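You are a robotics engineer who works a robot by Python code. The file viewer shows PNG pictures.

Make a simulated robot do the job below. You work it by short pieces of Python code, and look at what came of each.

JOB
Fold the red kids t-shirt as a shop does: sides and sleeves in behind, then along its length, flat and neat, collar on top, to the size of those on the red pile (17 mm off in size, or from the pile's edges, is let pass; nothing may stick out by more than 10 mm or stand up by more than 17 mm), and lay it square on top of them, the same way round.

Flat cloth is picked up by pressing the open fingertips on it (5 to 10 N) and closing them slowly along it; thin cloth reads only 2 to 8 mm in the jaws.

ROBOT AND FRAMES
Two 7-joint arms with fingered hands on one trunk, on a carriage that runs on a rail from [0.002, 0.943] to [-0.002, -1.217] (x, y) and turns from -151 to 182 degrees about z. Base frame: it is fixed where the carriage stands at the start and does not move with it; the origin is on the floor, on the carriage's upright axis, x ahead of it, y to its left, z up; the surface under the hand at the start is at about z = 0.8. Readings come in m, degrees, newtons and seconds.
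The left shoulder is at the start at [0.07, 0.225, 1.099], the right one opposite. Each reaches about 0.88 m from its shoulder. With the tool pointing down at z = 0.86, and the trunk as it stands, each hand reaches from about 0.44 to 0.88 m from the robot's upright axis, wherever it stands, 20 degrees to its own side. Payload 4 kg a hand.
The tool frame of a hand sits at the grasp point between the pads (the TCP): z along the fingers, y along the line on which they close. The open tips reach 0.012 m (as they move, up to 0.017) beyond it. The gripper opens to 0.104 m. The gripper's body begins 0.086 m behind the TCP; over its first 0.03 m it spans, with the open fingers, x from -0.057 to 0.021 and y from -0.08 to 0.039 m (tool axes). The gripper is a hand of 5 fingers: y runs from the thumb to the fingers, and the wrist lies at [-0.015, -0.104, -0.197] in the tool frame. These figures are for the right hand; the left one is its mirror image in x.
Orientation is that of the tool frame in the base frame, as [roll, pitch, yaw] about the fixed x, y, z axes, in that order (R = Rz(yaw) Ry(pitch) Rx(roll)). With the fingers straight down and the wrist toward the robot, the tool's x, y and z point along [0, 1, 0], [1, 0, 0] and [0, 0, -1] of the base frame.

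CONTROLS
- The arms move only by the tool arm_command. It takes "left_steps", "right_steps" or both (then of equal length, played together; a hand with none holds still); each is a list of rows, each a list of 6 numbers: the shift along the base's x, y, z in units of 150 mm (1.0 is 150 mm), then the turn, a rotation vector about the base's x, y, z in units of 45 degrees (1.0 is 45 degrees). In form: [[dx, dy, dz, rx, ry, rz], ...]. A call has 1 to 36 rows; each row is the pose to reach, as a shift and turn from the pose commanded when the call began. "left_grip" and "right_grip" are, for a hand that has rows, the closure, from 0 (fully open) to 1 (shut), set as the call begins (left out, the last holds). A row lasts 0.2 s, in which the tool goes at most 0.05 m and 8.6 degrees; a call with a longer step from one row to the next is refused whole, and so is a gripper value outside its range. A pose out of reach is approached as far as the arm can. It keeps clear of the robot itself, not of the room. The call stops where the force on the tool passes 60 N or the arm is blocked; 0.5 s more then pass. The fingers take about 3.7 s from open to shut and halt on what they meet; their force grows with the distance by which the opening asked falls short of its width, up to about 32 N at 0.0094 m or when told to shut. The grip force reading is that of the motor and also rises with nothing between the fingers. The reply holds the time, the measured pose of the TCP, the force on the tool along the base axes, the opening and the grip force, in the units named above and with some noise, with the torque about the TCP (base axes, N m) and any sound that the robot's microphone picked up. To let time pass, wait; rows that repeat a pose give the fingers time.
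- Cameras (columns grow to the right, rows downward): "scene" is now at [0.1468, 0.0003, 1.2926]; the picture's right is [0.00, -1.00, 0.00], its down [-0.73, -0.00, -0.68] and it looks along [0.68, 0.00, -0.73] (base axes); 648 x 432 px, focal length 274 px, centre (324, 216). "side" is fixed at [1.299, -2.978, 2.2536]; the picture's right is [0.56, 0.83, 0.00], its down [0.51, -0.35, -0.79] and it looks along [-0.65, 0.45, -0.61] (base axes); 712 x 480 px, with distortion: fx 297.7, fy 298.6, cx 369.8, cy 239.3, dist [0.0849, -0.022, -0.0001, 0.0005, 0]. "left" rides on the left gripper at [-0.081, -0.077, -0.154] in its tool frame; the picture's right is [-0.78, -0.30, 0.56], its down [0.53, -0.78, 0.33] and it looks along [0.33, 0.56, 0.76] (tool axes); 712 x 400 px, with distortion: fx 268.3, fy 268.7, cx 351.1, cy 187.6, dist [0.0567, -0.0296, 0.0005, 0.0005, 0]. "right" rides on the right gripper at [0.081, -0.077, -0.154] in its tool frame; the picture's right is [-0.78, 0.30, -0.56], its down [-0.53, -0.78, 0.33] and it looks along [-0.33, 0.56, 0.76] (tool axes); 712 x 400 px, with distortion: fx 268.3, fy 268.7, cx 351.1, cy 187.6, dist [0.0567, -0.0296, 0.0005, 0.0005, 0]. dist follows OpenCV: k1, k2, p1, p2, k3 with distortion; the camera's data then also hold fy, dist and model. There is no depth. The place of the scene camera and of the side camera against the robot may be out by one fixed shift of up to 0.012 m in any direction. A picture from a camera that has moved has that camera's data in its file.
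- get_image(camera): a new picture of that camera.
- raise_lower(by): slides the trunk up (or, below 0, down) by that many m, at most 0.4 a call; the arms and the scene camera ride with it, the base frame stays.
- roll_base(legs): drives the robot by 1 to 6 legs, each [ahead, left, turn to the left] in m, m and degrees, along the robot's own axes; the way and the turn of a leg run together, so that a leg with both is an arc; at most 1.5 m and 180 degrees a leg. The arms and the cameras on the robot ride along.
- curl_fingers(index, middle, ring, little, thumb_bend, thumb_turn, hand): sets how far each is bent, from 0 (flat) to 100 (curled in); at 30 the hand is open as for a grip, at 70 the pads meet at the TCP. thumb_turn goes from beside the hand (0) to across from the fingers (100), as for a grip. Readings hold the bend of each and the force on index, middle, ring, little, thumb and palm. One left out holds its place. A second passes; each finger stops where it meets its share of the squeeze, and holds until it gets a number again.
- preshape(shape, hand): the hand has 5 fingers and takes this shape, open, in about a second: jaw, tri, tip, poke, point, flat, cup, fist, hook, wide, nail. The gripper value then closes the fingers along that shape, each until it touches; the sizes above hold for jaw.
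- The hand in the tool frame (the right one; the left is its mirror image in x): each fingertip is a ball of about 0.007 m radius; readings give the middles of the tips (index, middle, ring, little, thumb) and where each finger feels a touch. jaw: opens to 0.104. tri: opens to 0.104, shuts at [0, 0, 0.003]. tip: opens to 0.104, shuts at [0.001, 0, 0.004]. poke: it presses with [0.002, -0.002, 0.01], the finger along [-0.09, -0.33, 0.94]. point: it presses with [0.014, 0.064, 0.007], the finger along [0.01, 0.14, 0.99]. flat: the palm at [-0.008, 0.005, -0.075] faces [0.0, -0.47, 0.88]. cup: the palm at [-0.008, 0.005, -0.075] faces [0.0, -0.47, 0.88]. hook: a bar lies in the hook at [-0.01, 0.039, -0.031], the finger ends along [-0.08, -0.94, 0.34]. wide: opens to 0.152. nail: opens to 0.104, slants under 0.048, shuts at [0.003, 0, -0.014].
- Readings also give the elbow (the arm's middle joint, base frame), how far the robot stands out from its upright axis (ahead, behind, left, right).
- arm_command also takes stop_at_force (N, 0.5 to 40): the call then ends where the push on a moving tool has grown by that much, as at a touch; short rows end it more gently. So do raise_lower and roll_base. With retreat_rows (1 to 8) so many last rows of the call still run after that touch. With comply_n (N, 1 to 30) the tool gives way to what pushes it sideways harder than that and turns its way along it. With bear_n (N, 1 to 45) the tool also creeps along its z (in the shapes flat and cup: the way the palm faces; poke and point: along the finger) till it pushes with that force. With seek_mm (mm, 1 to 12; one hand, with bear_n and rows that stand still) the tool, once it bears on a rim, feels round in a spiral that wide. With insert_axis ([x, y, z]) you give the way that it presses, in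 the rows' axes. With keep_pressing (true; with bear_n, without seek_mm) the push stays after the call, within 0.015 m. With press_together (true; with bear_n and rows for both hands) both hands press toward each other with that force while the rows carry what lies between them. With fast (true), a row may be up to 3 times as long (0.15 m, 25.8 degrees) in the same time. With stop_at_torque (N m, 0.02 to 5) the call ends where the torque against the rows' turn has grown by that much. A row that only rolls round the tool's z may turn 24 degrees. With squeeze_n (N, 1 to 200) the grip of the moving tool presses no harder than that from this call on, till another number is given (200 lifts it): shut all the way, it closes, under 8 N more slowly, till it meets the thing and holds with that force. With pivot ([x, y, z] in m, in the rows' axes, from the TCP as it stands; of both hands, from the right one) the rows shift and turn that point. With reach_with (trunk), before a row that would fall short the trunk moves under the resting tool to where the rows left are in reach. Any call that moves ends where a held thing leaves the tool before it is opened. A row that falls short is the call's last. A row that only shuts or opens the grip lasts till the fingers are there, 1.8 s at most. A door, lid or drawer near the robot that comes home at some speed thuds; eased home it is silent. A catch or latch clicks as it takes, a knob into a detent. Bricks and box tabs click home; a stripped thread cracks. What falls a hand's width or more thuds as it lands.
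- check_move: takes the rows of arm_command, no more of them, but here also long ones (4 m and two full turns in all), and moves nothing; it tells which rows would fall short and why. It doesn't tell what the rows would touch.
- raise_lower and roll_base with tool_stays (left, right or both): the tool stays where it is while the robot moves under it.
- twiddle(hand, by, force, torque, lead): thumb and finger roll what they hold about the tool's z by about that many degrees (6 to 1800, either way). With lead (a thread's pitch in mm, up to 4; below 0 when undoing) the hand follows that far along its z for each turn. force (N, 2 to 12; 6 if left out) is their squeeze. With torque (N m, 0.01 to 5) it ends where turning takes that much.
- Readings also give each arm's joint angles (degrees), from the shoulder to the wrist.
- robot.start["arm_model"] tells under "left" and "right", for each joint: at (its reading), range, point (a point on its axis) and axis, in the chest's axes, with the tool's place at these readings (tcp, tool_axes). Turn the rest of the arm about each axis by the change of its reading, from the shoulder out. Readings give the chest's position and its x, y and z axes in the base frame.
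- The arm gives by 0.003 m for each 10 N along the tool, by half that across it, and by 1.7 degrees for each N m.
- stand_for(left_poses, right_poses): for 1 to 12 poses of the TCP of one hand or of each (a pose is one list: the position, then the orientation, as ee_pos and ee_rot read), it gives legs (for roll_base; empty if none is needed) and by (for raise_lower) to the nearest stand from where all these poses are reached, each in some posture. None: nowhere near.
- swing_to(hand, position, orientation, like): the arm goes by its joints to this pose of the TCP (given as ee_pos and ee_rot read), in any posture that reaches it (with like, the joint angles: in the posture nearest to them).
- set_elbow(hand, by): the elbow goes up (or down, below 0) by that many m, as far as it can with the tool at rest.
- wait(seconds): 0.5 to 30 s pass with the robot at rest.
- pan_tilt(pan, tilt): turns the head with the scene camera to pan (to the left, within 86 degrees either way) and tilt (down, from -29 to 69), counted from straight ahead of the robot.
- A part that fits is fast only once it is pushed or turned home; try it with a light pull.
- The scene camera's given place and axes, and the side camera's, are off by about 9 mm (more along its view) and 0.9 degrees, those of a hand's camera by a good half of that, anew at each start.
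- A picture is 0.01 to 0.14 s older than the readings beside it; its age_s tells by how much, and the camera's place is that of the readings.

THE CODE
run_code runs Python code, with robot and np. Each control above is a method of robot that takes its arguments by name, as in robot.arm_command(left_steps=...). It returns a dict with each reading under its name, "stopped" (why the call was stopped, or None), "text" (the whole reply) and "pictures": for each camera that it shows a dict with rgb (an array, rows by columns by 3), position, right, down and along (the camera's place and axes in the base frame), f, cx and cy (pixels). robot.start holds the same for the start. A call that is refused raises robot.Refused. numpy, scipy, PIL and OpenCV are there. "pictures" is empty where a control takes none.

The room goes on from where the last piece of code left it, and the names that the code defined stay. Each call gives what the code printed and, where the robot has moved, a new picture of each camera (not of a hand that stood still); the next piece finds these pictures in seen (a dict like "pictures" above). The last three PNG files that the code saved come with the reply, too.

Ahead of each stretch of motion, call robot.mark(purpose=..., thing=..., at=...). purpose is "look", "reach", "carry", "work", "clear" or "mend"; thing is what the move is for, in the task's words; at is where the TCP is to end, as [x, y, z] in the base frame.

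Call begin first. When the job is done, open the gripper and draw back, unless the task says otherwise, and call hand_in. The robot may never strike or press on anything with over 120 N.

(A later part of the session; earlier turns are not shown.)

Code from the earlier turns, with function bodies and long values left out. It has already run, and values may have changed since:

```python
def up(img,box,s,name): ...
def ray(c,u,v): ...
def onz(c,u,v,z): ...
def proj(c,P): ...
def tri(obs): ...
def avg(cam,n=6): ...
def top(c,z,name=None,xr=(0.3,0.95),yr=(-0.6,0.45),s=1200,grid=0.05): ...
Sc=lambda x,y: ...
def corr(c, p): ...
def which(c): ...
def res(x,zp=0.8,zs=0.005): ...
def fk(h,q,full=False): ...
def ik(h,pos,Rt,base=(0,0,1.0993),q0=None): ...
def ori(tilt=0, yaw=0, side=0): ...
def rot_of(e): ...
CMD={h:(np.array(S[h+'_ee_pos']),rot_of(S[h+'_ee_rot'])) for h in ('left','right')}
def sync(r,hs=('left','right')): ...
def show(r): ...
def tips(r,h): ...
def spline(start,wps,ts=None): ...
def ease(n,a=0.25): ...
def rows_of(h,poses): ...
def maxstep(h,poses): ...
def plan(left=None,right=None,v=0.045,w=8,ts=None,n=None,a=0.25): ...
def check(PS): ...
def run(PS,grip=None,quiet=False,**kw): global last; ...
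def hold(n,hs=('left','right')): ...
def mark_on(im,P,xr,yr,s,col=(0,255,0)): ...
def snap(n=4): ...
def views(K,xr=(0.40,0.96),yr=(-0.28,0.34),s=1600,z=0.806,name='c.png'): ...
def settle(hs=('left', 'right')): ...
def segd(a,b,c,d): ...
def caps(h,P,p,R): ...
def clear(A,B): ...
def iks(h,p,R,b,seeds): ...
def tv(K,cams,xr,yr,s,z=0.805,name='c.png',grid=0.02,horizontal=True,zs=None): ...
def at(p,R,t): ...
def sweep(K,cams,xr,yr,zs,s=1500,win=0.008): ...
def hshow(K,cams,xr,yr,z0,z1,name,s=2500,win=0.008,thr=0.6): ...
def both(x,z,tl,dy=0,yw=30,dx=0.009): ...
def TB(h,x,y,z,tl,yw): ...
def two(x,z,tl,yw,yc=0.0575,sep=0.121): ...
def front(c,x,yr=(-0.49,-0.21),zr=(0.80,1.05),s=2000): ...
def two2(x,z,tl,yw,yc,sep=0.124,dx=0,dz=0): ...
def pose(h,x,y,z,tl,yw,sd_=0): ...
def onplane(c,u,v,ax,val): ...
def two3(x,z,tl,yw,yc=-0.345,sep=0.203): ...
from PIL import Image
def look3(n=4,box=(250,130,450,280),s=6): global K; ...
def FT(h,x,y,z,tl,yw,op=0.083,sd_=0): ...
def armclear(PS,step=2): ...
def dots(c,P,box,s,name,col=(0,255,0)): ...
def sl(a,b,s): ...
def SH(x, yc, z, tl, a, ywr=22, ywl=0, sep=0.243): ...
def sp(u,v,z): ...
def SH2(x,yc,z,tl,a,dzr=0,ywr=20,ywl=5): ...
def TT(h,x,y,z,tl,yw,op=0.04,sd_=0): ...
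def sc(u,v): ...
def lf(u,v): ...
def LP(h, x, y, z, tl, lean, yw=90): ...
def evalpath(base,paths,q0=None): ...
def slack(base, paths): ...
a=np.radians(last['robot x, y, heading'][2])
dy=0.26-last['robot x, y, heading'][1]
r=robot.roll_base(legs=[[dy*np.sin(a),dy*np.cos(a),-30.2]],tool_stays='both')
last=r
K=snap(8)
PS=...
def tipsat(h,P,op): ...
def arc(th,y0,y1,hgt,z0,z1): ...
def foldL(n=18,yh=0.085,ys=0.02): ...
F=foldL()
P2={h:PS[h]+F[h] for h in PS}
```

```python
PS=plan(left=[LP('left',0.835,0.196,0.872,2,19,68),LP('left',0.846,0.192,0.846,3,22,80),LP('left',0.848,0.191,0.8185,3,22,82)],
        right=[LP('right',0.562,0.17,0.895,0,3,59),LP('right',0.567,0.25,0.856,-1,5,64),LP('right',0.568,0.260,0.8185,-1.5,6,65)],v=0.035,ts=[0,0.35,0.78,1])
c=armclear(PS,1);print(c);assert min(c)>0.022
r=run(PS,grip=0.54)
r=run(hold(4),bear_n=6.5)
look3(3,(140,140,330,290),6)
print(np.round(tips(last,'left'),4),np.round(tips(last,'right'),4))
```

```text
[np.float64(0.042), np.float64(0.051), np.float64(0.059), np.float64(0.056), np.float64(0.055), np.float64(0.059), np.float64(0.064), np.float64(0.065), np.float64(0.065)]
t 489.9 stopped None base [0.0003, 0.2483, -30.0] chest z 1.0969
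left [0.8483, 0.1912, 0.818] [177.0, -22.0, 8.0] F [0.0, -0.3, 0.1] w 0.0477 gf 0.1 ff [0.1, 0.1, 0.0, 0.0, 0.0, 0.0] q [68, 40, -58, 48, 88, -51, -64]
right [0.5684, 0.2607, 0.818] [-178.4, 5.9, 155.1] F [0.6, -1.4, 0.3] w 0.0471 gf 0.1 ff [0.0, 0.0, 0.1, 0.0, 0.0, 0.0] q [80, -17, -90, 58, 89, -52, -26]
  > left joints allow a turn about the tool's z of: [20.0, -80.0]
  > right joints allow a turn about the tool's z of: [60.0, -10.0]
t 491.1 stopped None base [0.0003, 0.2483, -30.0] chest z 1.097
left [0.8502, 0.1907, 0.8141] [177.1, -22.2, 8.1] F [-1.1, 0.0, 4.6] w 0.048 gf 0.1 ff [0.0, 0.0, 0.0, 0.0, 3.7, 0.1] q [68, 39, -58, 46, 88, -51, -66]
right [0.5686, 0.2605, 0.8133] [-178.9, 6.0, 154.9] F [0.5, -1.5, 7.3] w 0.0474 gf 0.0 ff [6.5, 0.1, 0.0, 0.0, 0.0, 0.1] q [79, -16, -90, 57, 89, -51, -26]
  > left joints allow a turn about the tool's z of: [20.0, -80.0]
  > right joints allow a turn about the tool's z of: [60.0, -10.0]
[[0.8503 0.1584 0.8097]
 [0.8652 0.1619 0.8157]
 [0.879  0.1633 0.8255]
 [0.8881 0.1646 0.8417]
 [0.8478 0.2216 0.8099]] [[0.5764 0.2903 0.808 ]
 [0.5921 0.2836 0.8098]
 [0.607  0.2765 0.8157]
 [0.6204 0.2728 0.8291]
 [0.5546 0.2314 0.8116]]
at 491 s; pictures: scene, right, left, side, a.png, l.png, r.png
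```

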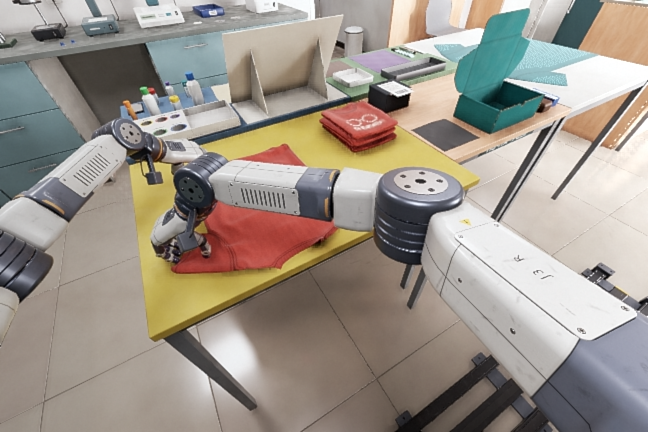

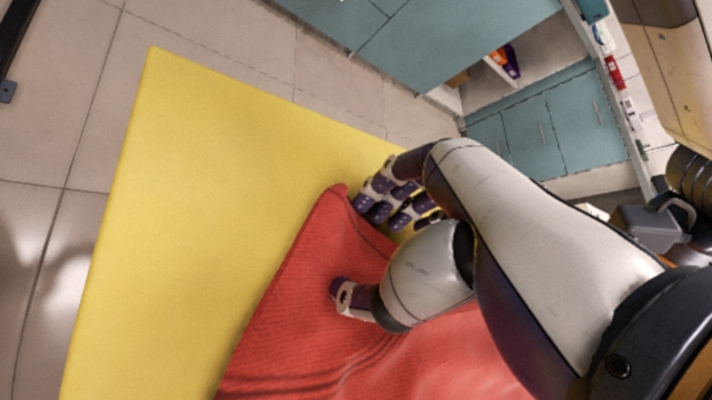

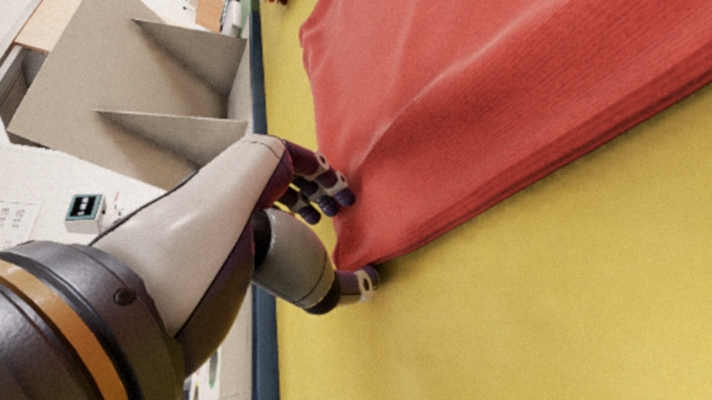

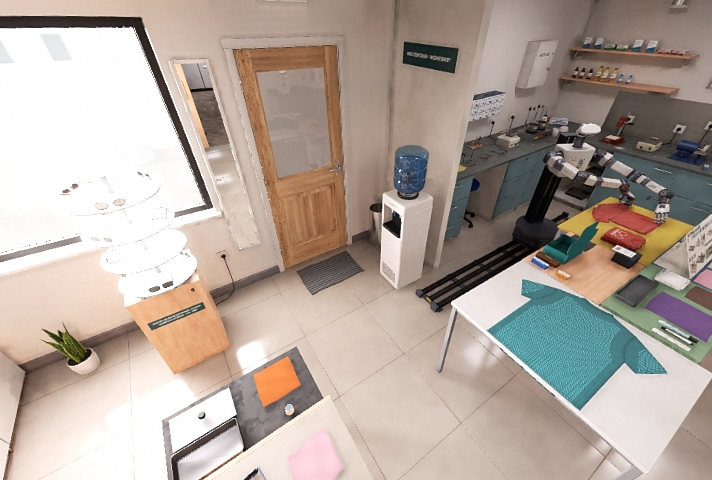

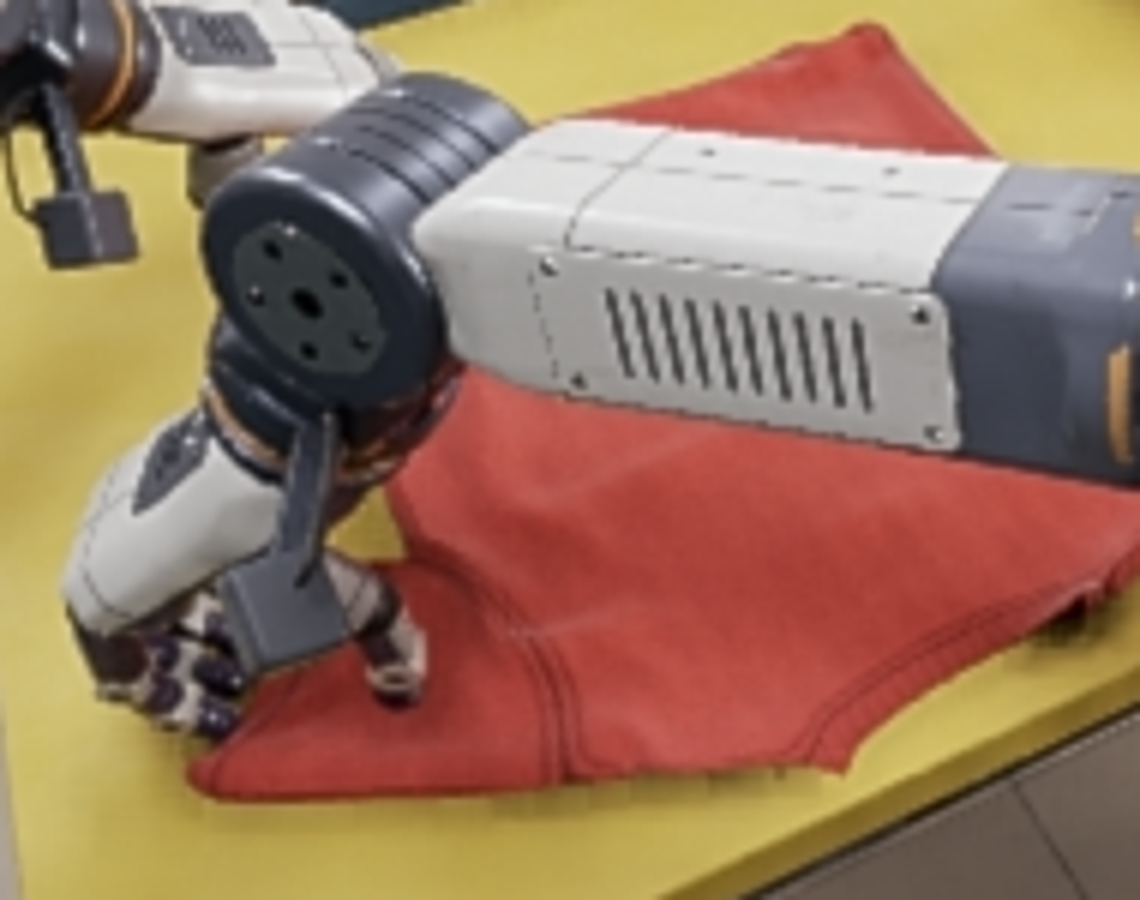

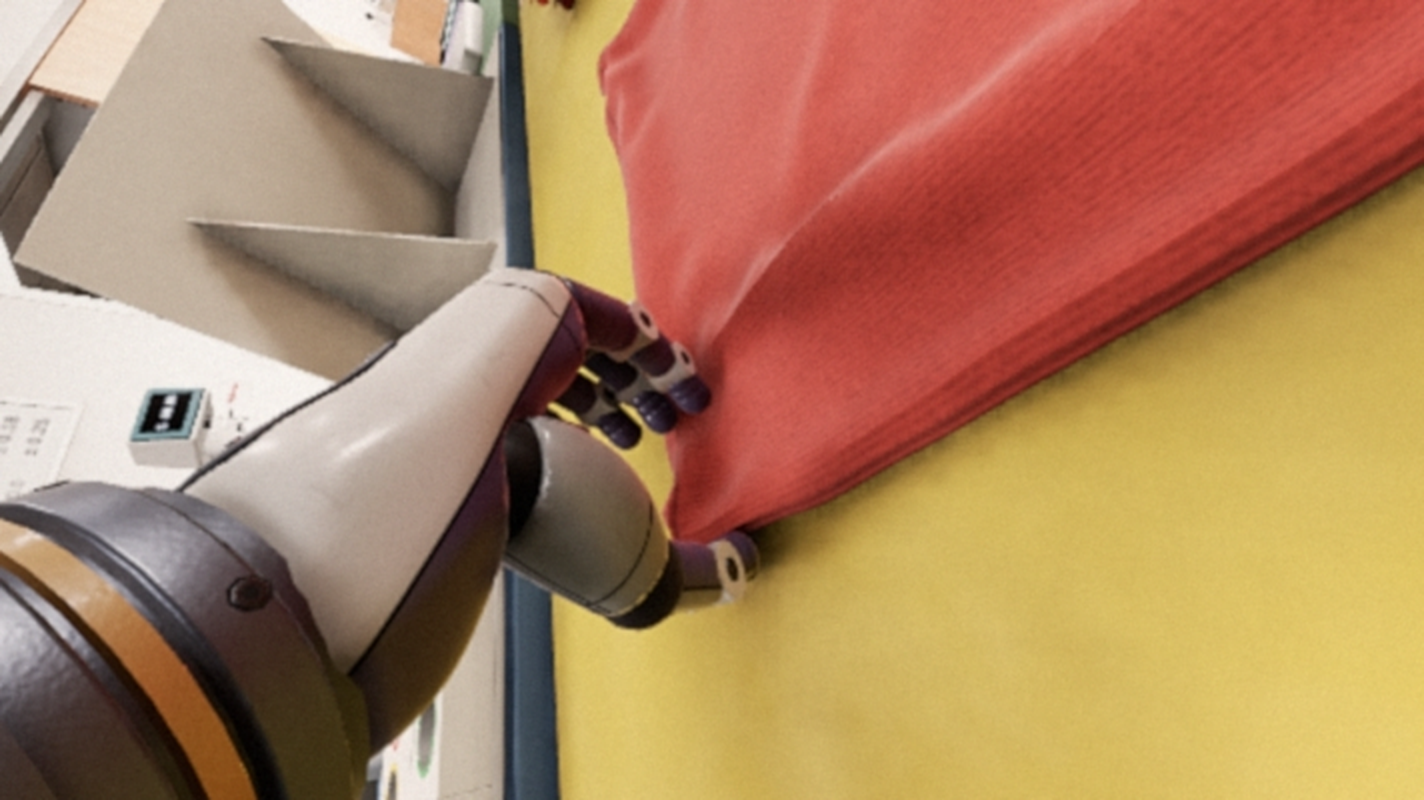

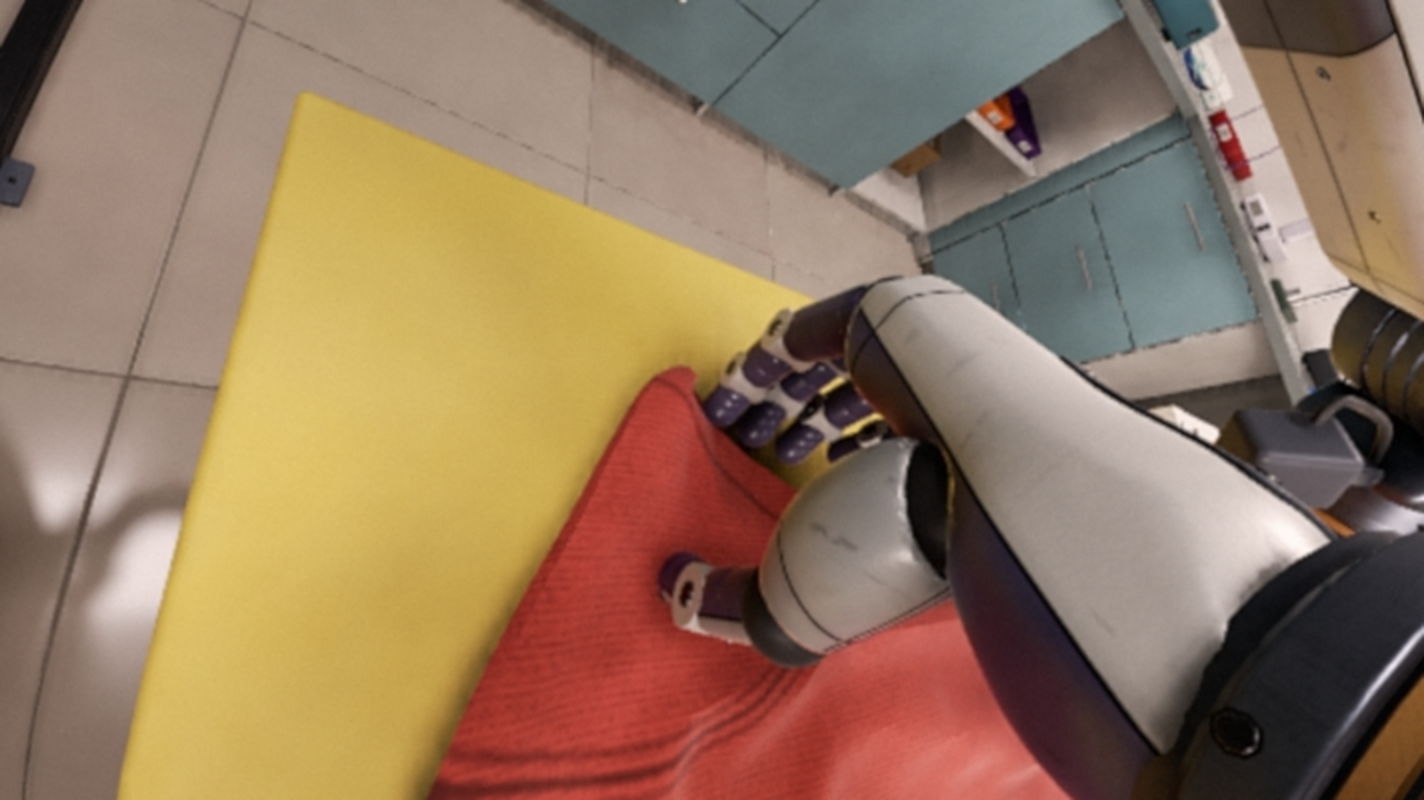

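```python
r=run(hold(11),grip=1,bear_n=6.5)
for h in ('left','right'): CMD[h]=(CMD[h][0]-[0,0,0.002],CMD[h][1])
robot.mark(purpose='work',thing='left side and sleeve of the red t-shirt',at=[0.568,0.02,0.83])
def foldpose(u,yh=0.085,ys=0.02):
    th=np.pi*u
    y,z=arc(th,0.191,yh,0.040,0.816,0.834);L=LP('left',0.849,y,z,3-9*u,22+3*u,82+2*u)
    y,z=arc(th,0.260,ys,0.098,0.816,0.838);R_=LP('right',0.568,y,z,-1.5+15*u,6+7*u,65+25*u)
    return L,R_
def seg(f,u0,u1,n,a=0.3):
    P=[f(u0+(u1-u0)*s) for s in ease(n,a)];return {'left':[p[0] for p in P],'right':[p[1] for p in P]}
PS=seg(foldpose,0,0.42,10)
r=run(PS)
look3(3,(140,120,380,290),6)
```

```text
t 495.7 stopped None base [0.0003, 0.2483, -30.0] chest z 1.0969
left [0.8521, 0.1905, 0.8158] [176.5, -22.3, 8.3] F [0.9, -0.1, 7.1] w 0.0 gf 32.3 ff [0.0, 0.1, 0.0, 0.0, 0.1, 0.0] q [68, 39, -58, 46, 89, -50, -66]
right [0.5681, 0.2605, 0.8143] [-178.7, 6.0, 155.0] F [0.5, -1.6, 6.8] w 0.0 gf 31.7 ff [0.0, 0.0, 0.0, 0.0, 0.0, 0.1] q [79, -17, -90, 57, 89, -52, -26]
  > left joints allow a turn about the tool's z of: [20.0, -80.0]
  > right joints allow a turn about the tool's z of: [60.0, -10.0]
t 498.8 stopped None base [0.0003, 0.2483, -30.0] chest z 1.0952
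left [0.8491, 0.1519, 0.8569] [-178.8, -22.9, 6.7] F [-0.1, -0.2, 0.0] w 0.0 gf 30.9 ff [0.0, 0.0, 0.0, 0.0, 0.1, 0.0] q [75, 34, -62, 45, 82, -55, -58]
right [0.5693, 0.17, 0.9175] [175.4, 8.7, 165.4] F [0.4, -1.1, 0.2] w 0.0 gf 32.0 ff [0.0, 0.0, 0.0, 0.1, 0.0, 0.0] q [88, -2, -84, 65, 108, -58, -47]
  > left joints allow a turn about the tool's z of: [20.0, -80.0]
  > right joints allow a turn about the tool's z of: [130.0, -40.0]
at 500 s; pictures: scene, right, left, side, a.png, l.png, r.png
```

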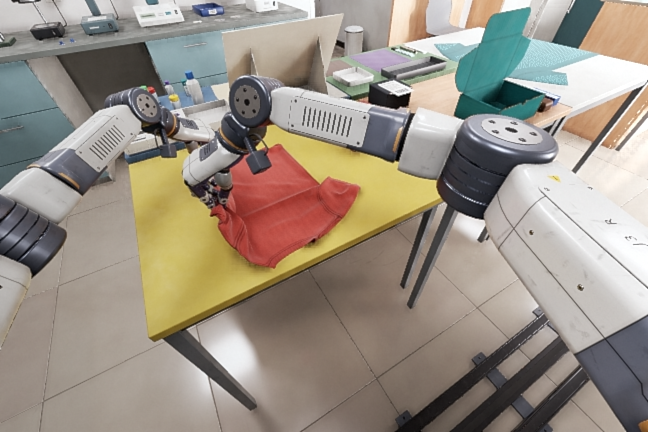

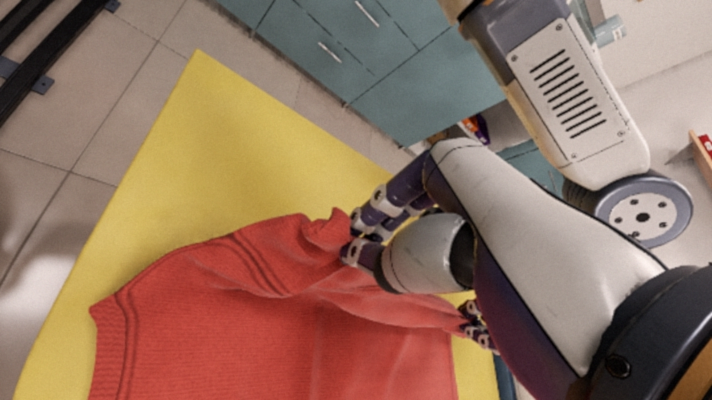

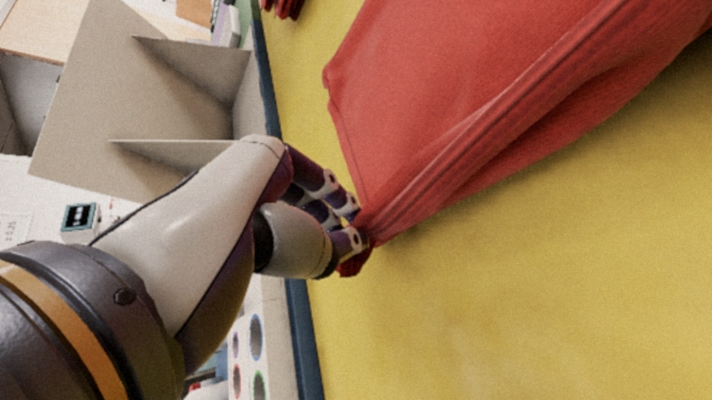

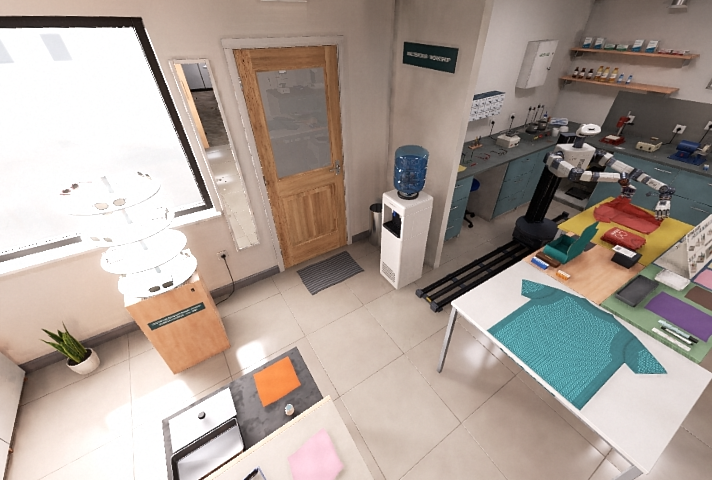

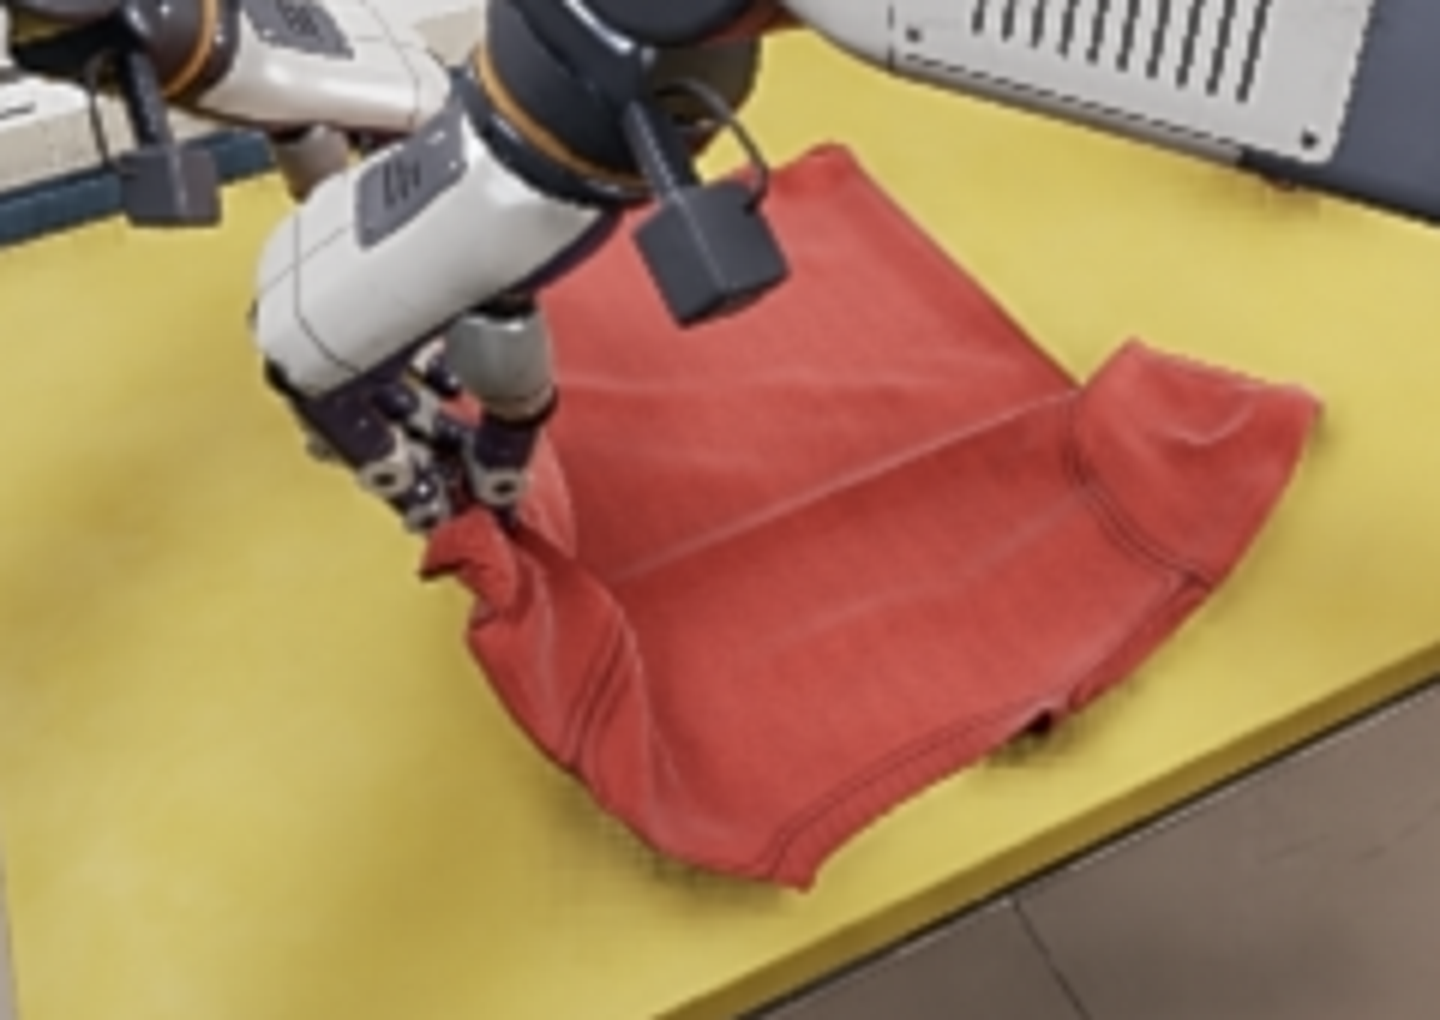

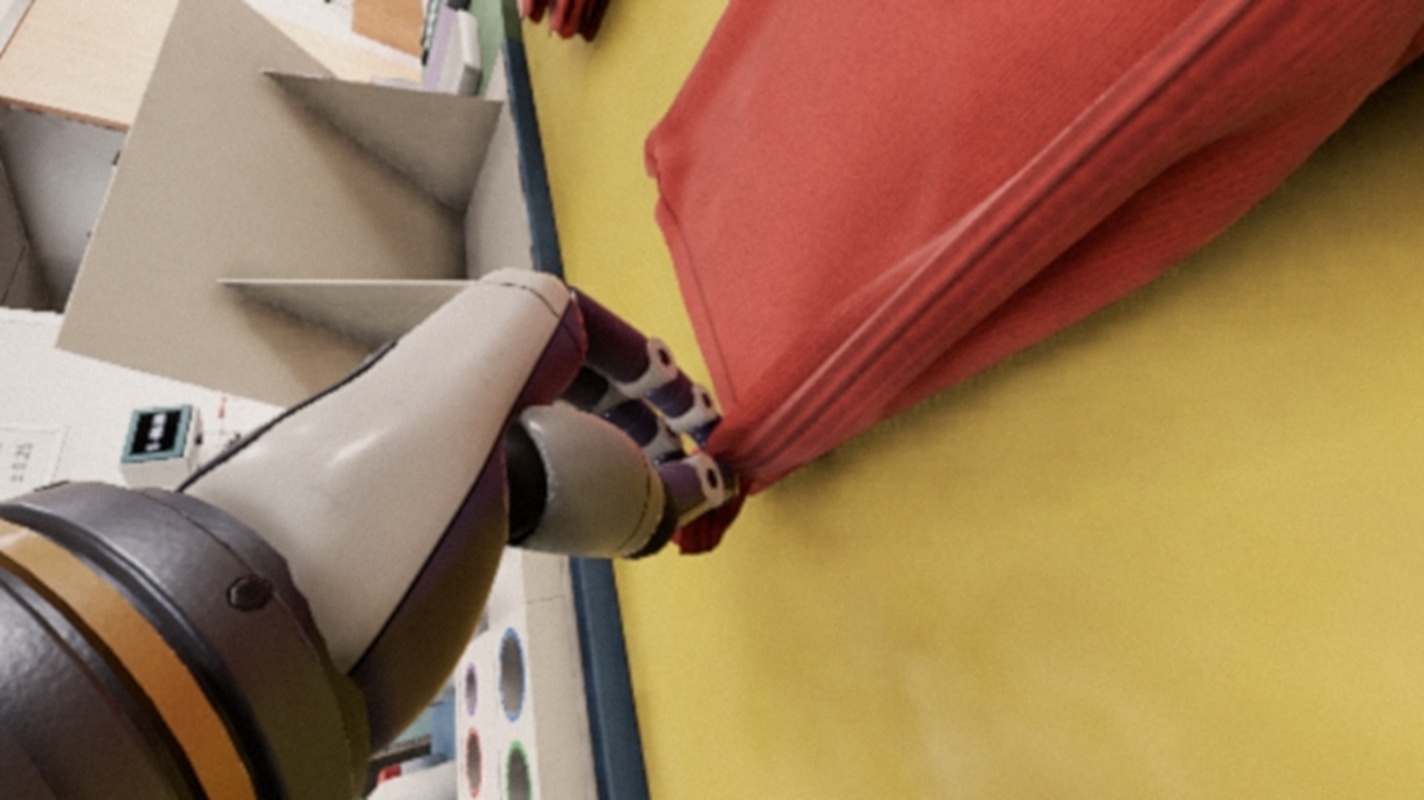

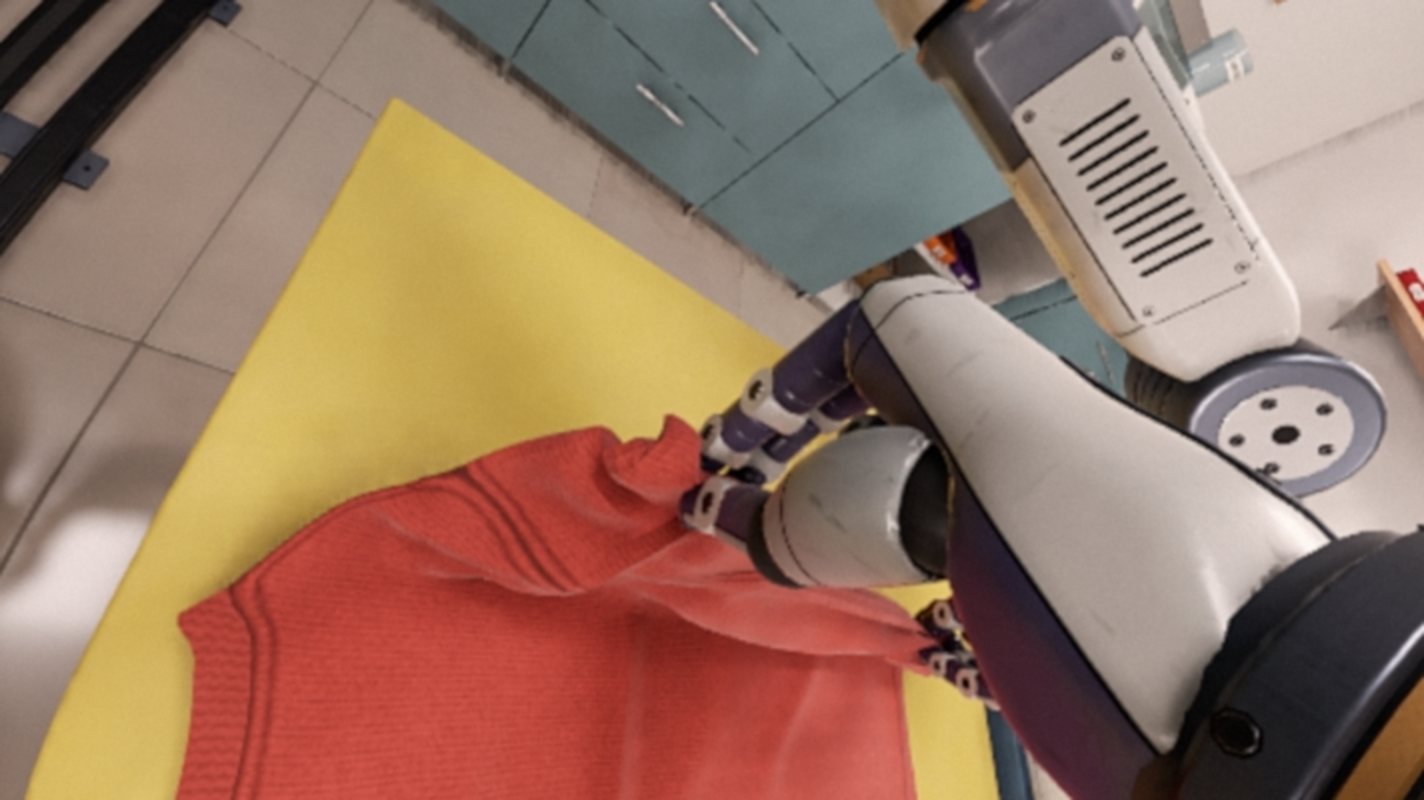

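```python
f=lambda u:foldpose(u,0.09,0.025)
PS=seg(f,0.42,0.84,10)
r=run(PS)
look3(5,(140,120,380,290),6)
tv(K,['scene','right','left'],(0.42,0.92),(-0.06,0.22),1800,z=0.812,name='c.png')
```

```text
t 502.5 stopped None base [0.0003, 0.2483, -30.0] chest z 1.0975
left [0.8492, 0.0967, 0.8478] [-175.2, -24.1, 6.1] F [0.0, -0.2, 0.3] w 0.0 gf 32.3 ff [0.0, 0.0, 0.0, 0.0, 0.0, 0.1] q [78, 24, -64, 34, 77, -54, -56]
right [0.5689, 0.0395, 0.8817] [169.1, 11.7, 175.7] F [0.4, -1.1, 0.3] w 0.0 gf 32.4 ff [0.0, 0.0, 0.1, 0.1, 0.0, 0.0] q [79, 7, -75, 56, 117, -71, -81]
  > left joints allow a turn about the tool's z of: [10.0, -120.0]
  > right joints allow a turn about the tool's z of: [50.0, -40.0]
at 505 s; pictures: scene, right, left, side, l.png, r.png, c.png
```

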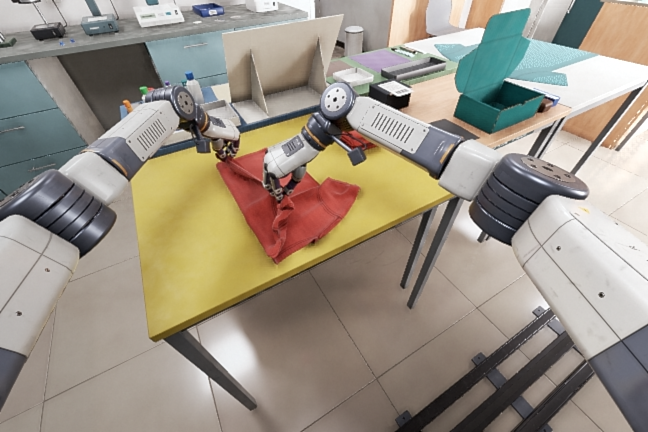

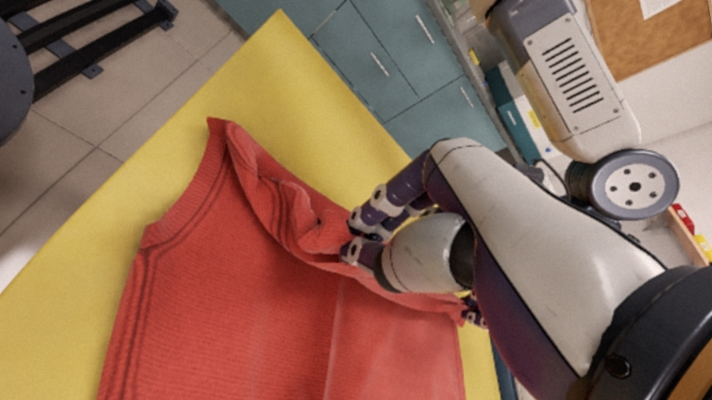

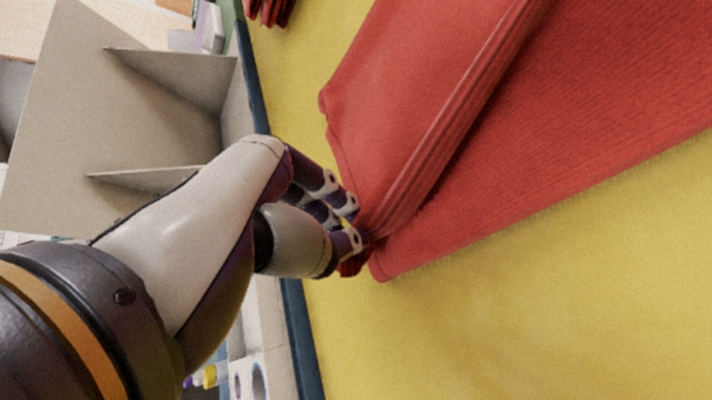

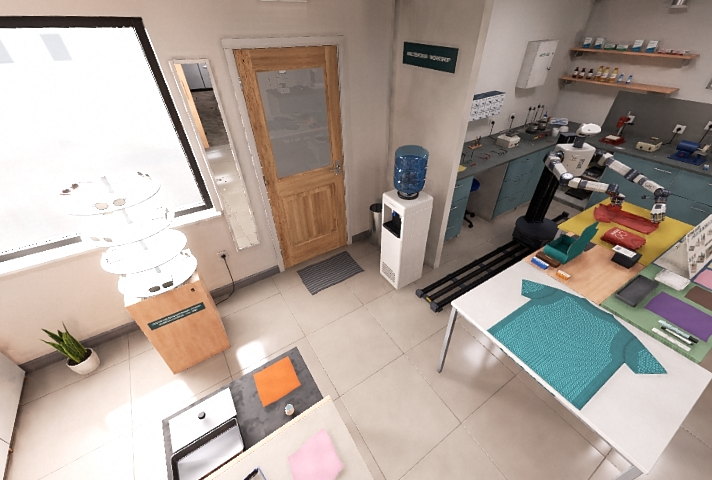

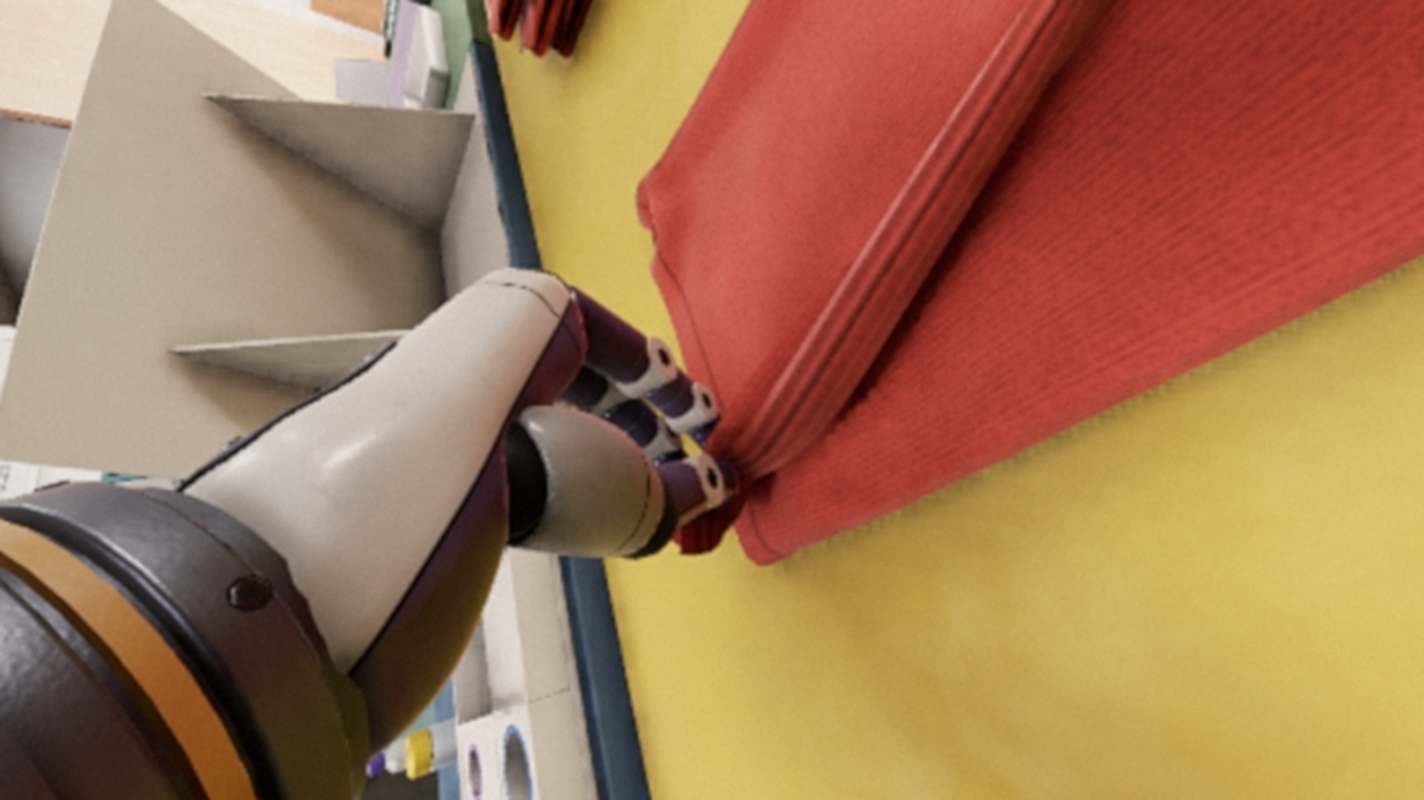

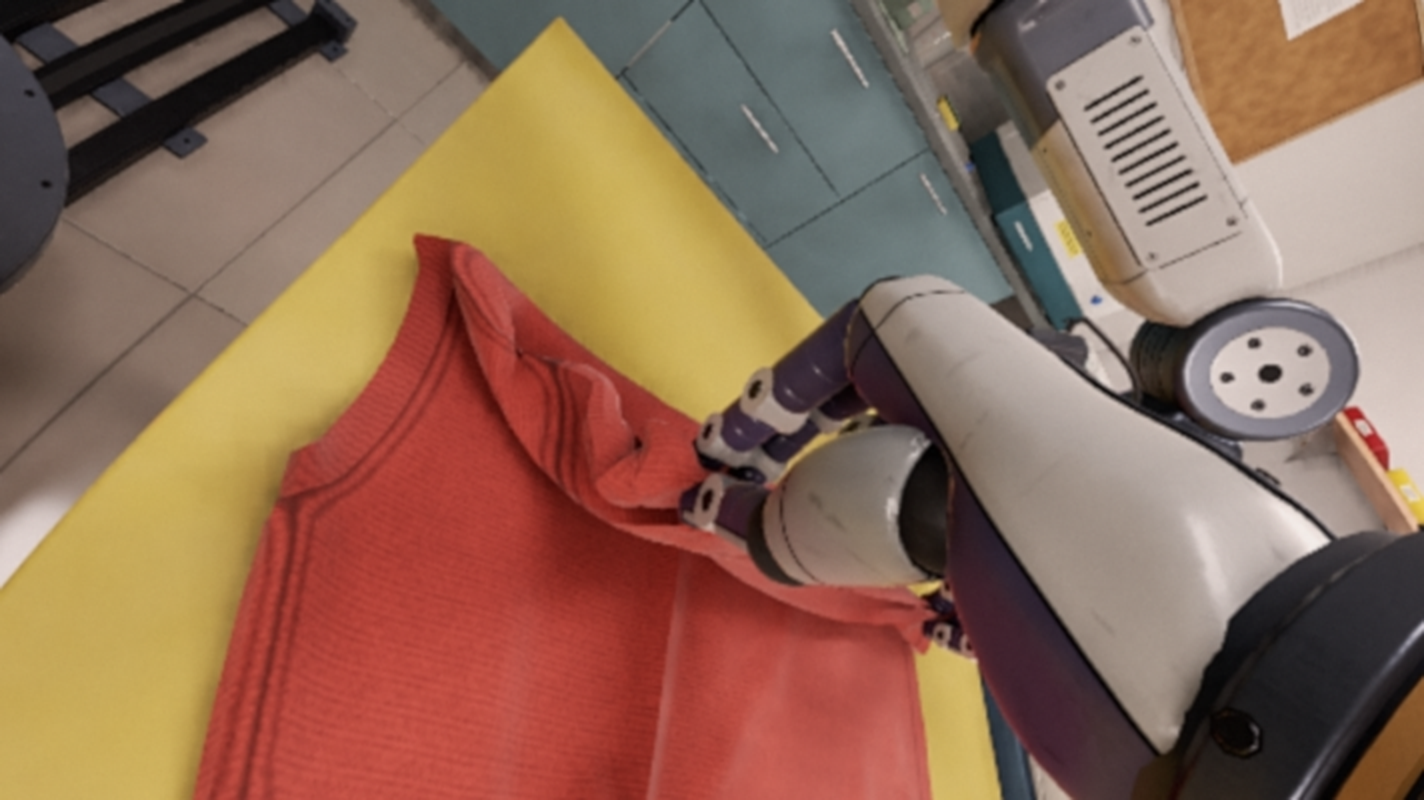

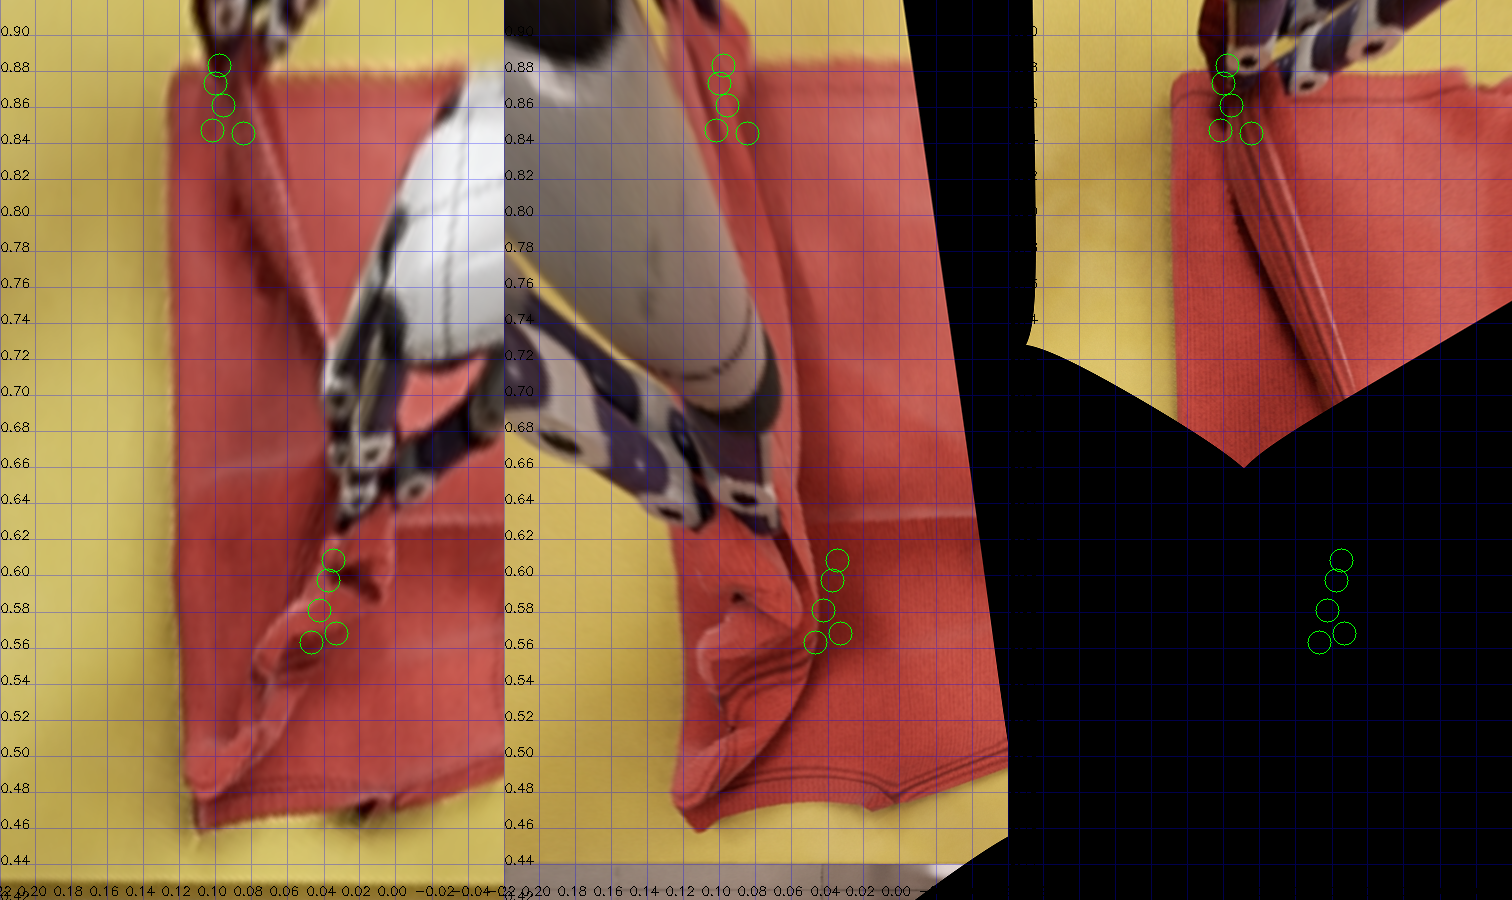

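```python
K=snap(8)
up(K['scene']['rgb'],(200,130,370,280),8,'a.png')
tv(K,['scene'],(0.42,0.92),(-0.2,0.2),2400,z=0.808,name='c.png')
up(K['right']['rgb'],(190,100,490,340),5,'b.png')
for n,(u,v) in dict(ltip=(415,235),rtip=(290,455),rsh=(280,497)).items(): print(n,onz(K['right'],u/2,v/2,0.808).round(4))
for n,(u,v) in dict(rhem=(640,186),lapex=(765,565),ap2=(1100,412),ap3=(1420,255),rs=(750,0)).items(): print(n,onz(K['left'],u/2,v/2,0.81).round(4))
```

```text
ltip [0.4578 0.1153 0.808 ]
rtip [0.4698 0.0161 0.808 ]
rsh [0.4743 0.0044 0.808 ]
rhem [ 0.8704 -0.0814  0.81  ]
lapex [0.8721 0.1293 0.81  ]
ap2 [0.742  0.1273 0.81  ]
ap3 [0.686  0.1257 0.81  ]
rs [ 0.7664 -0.0836  0.81  ]
at 505 s; pictures: a.png, c.png, b.png
```

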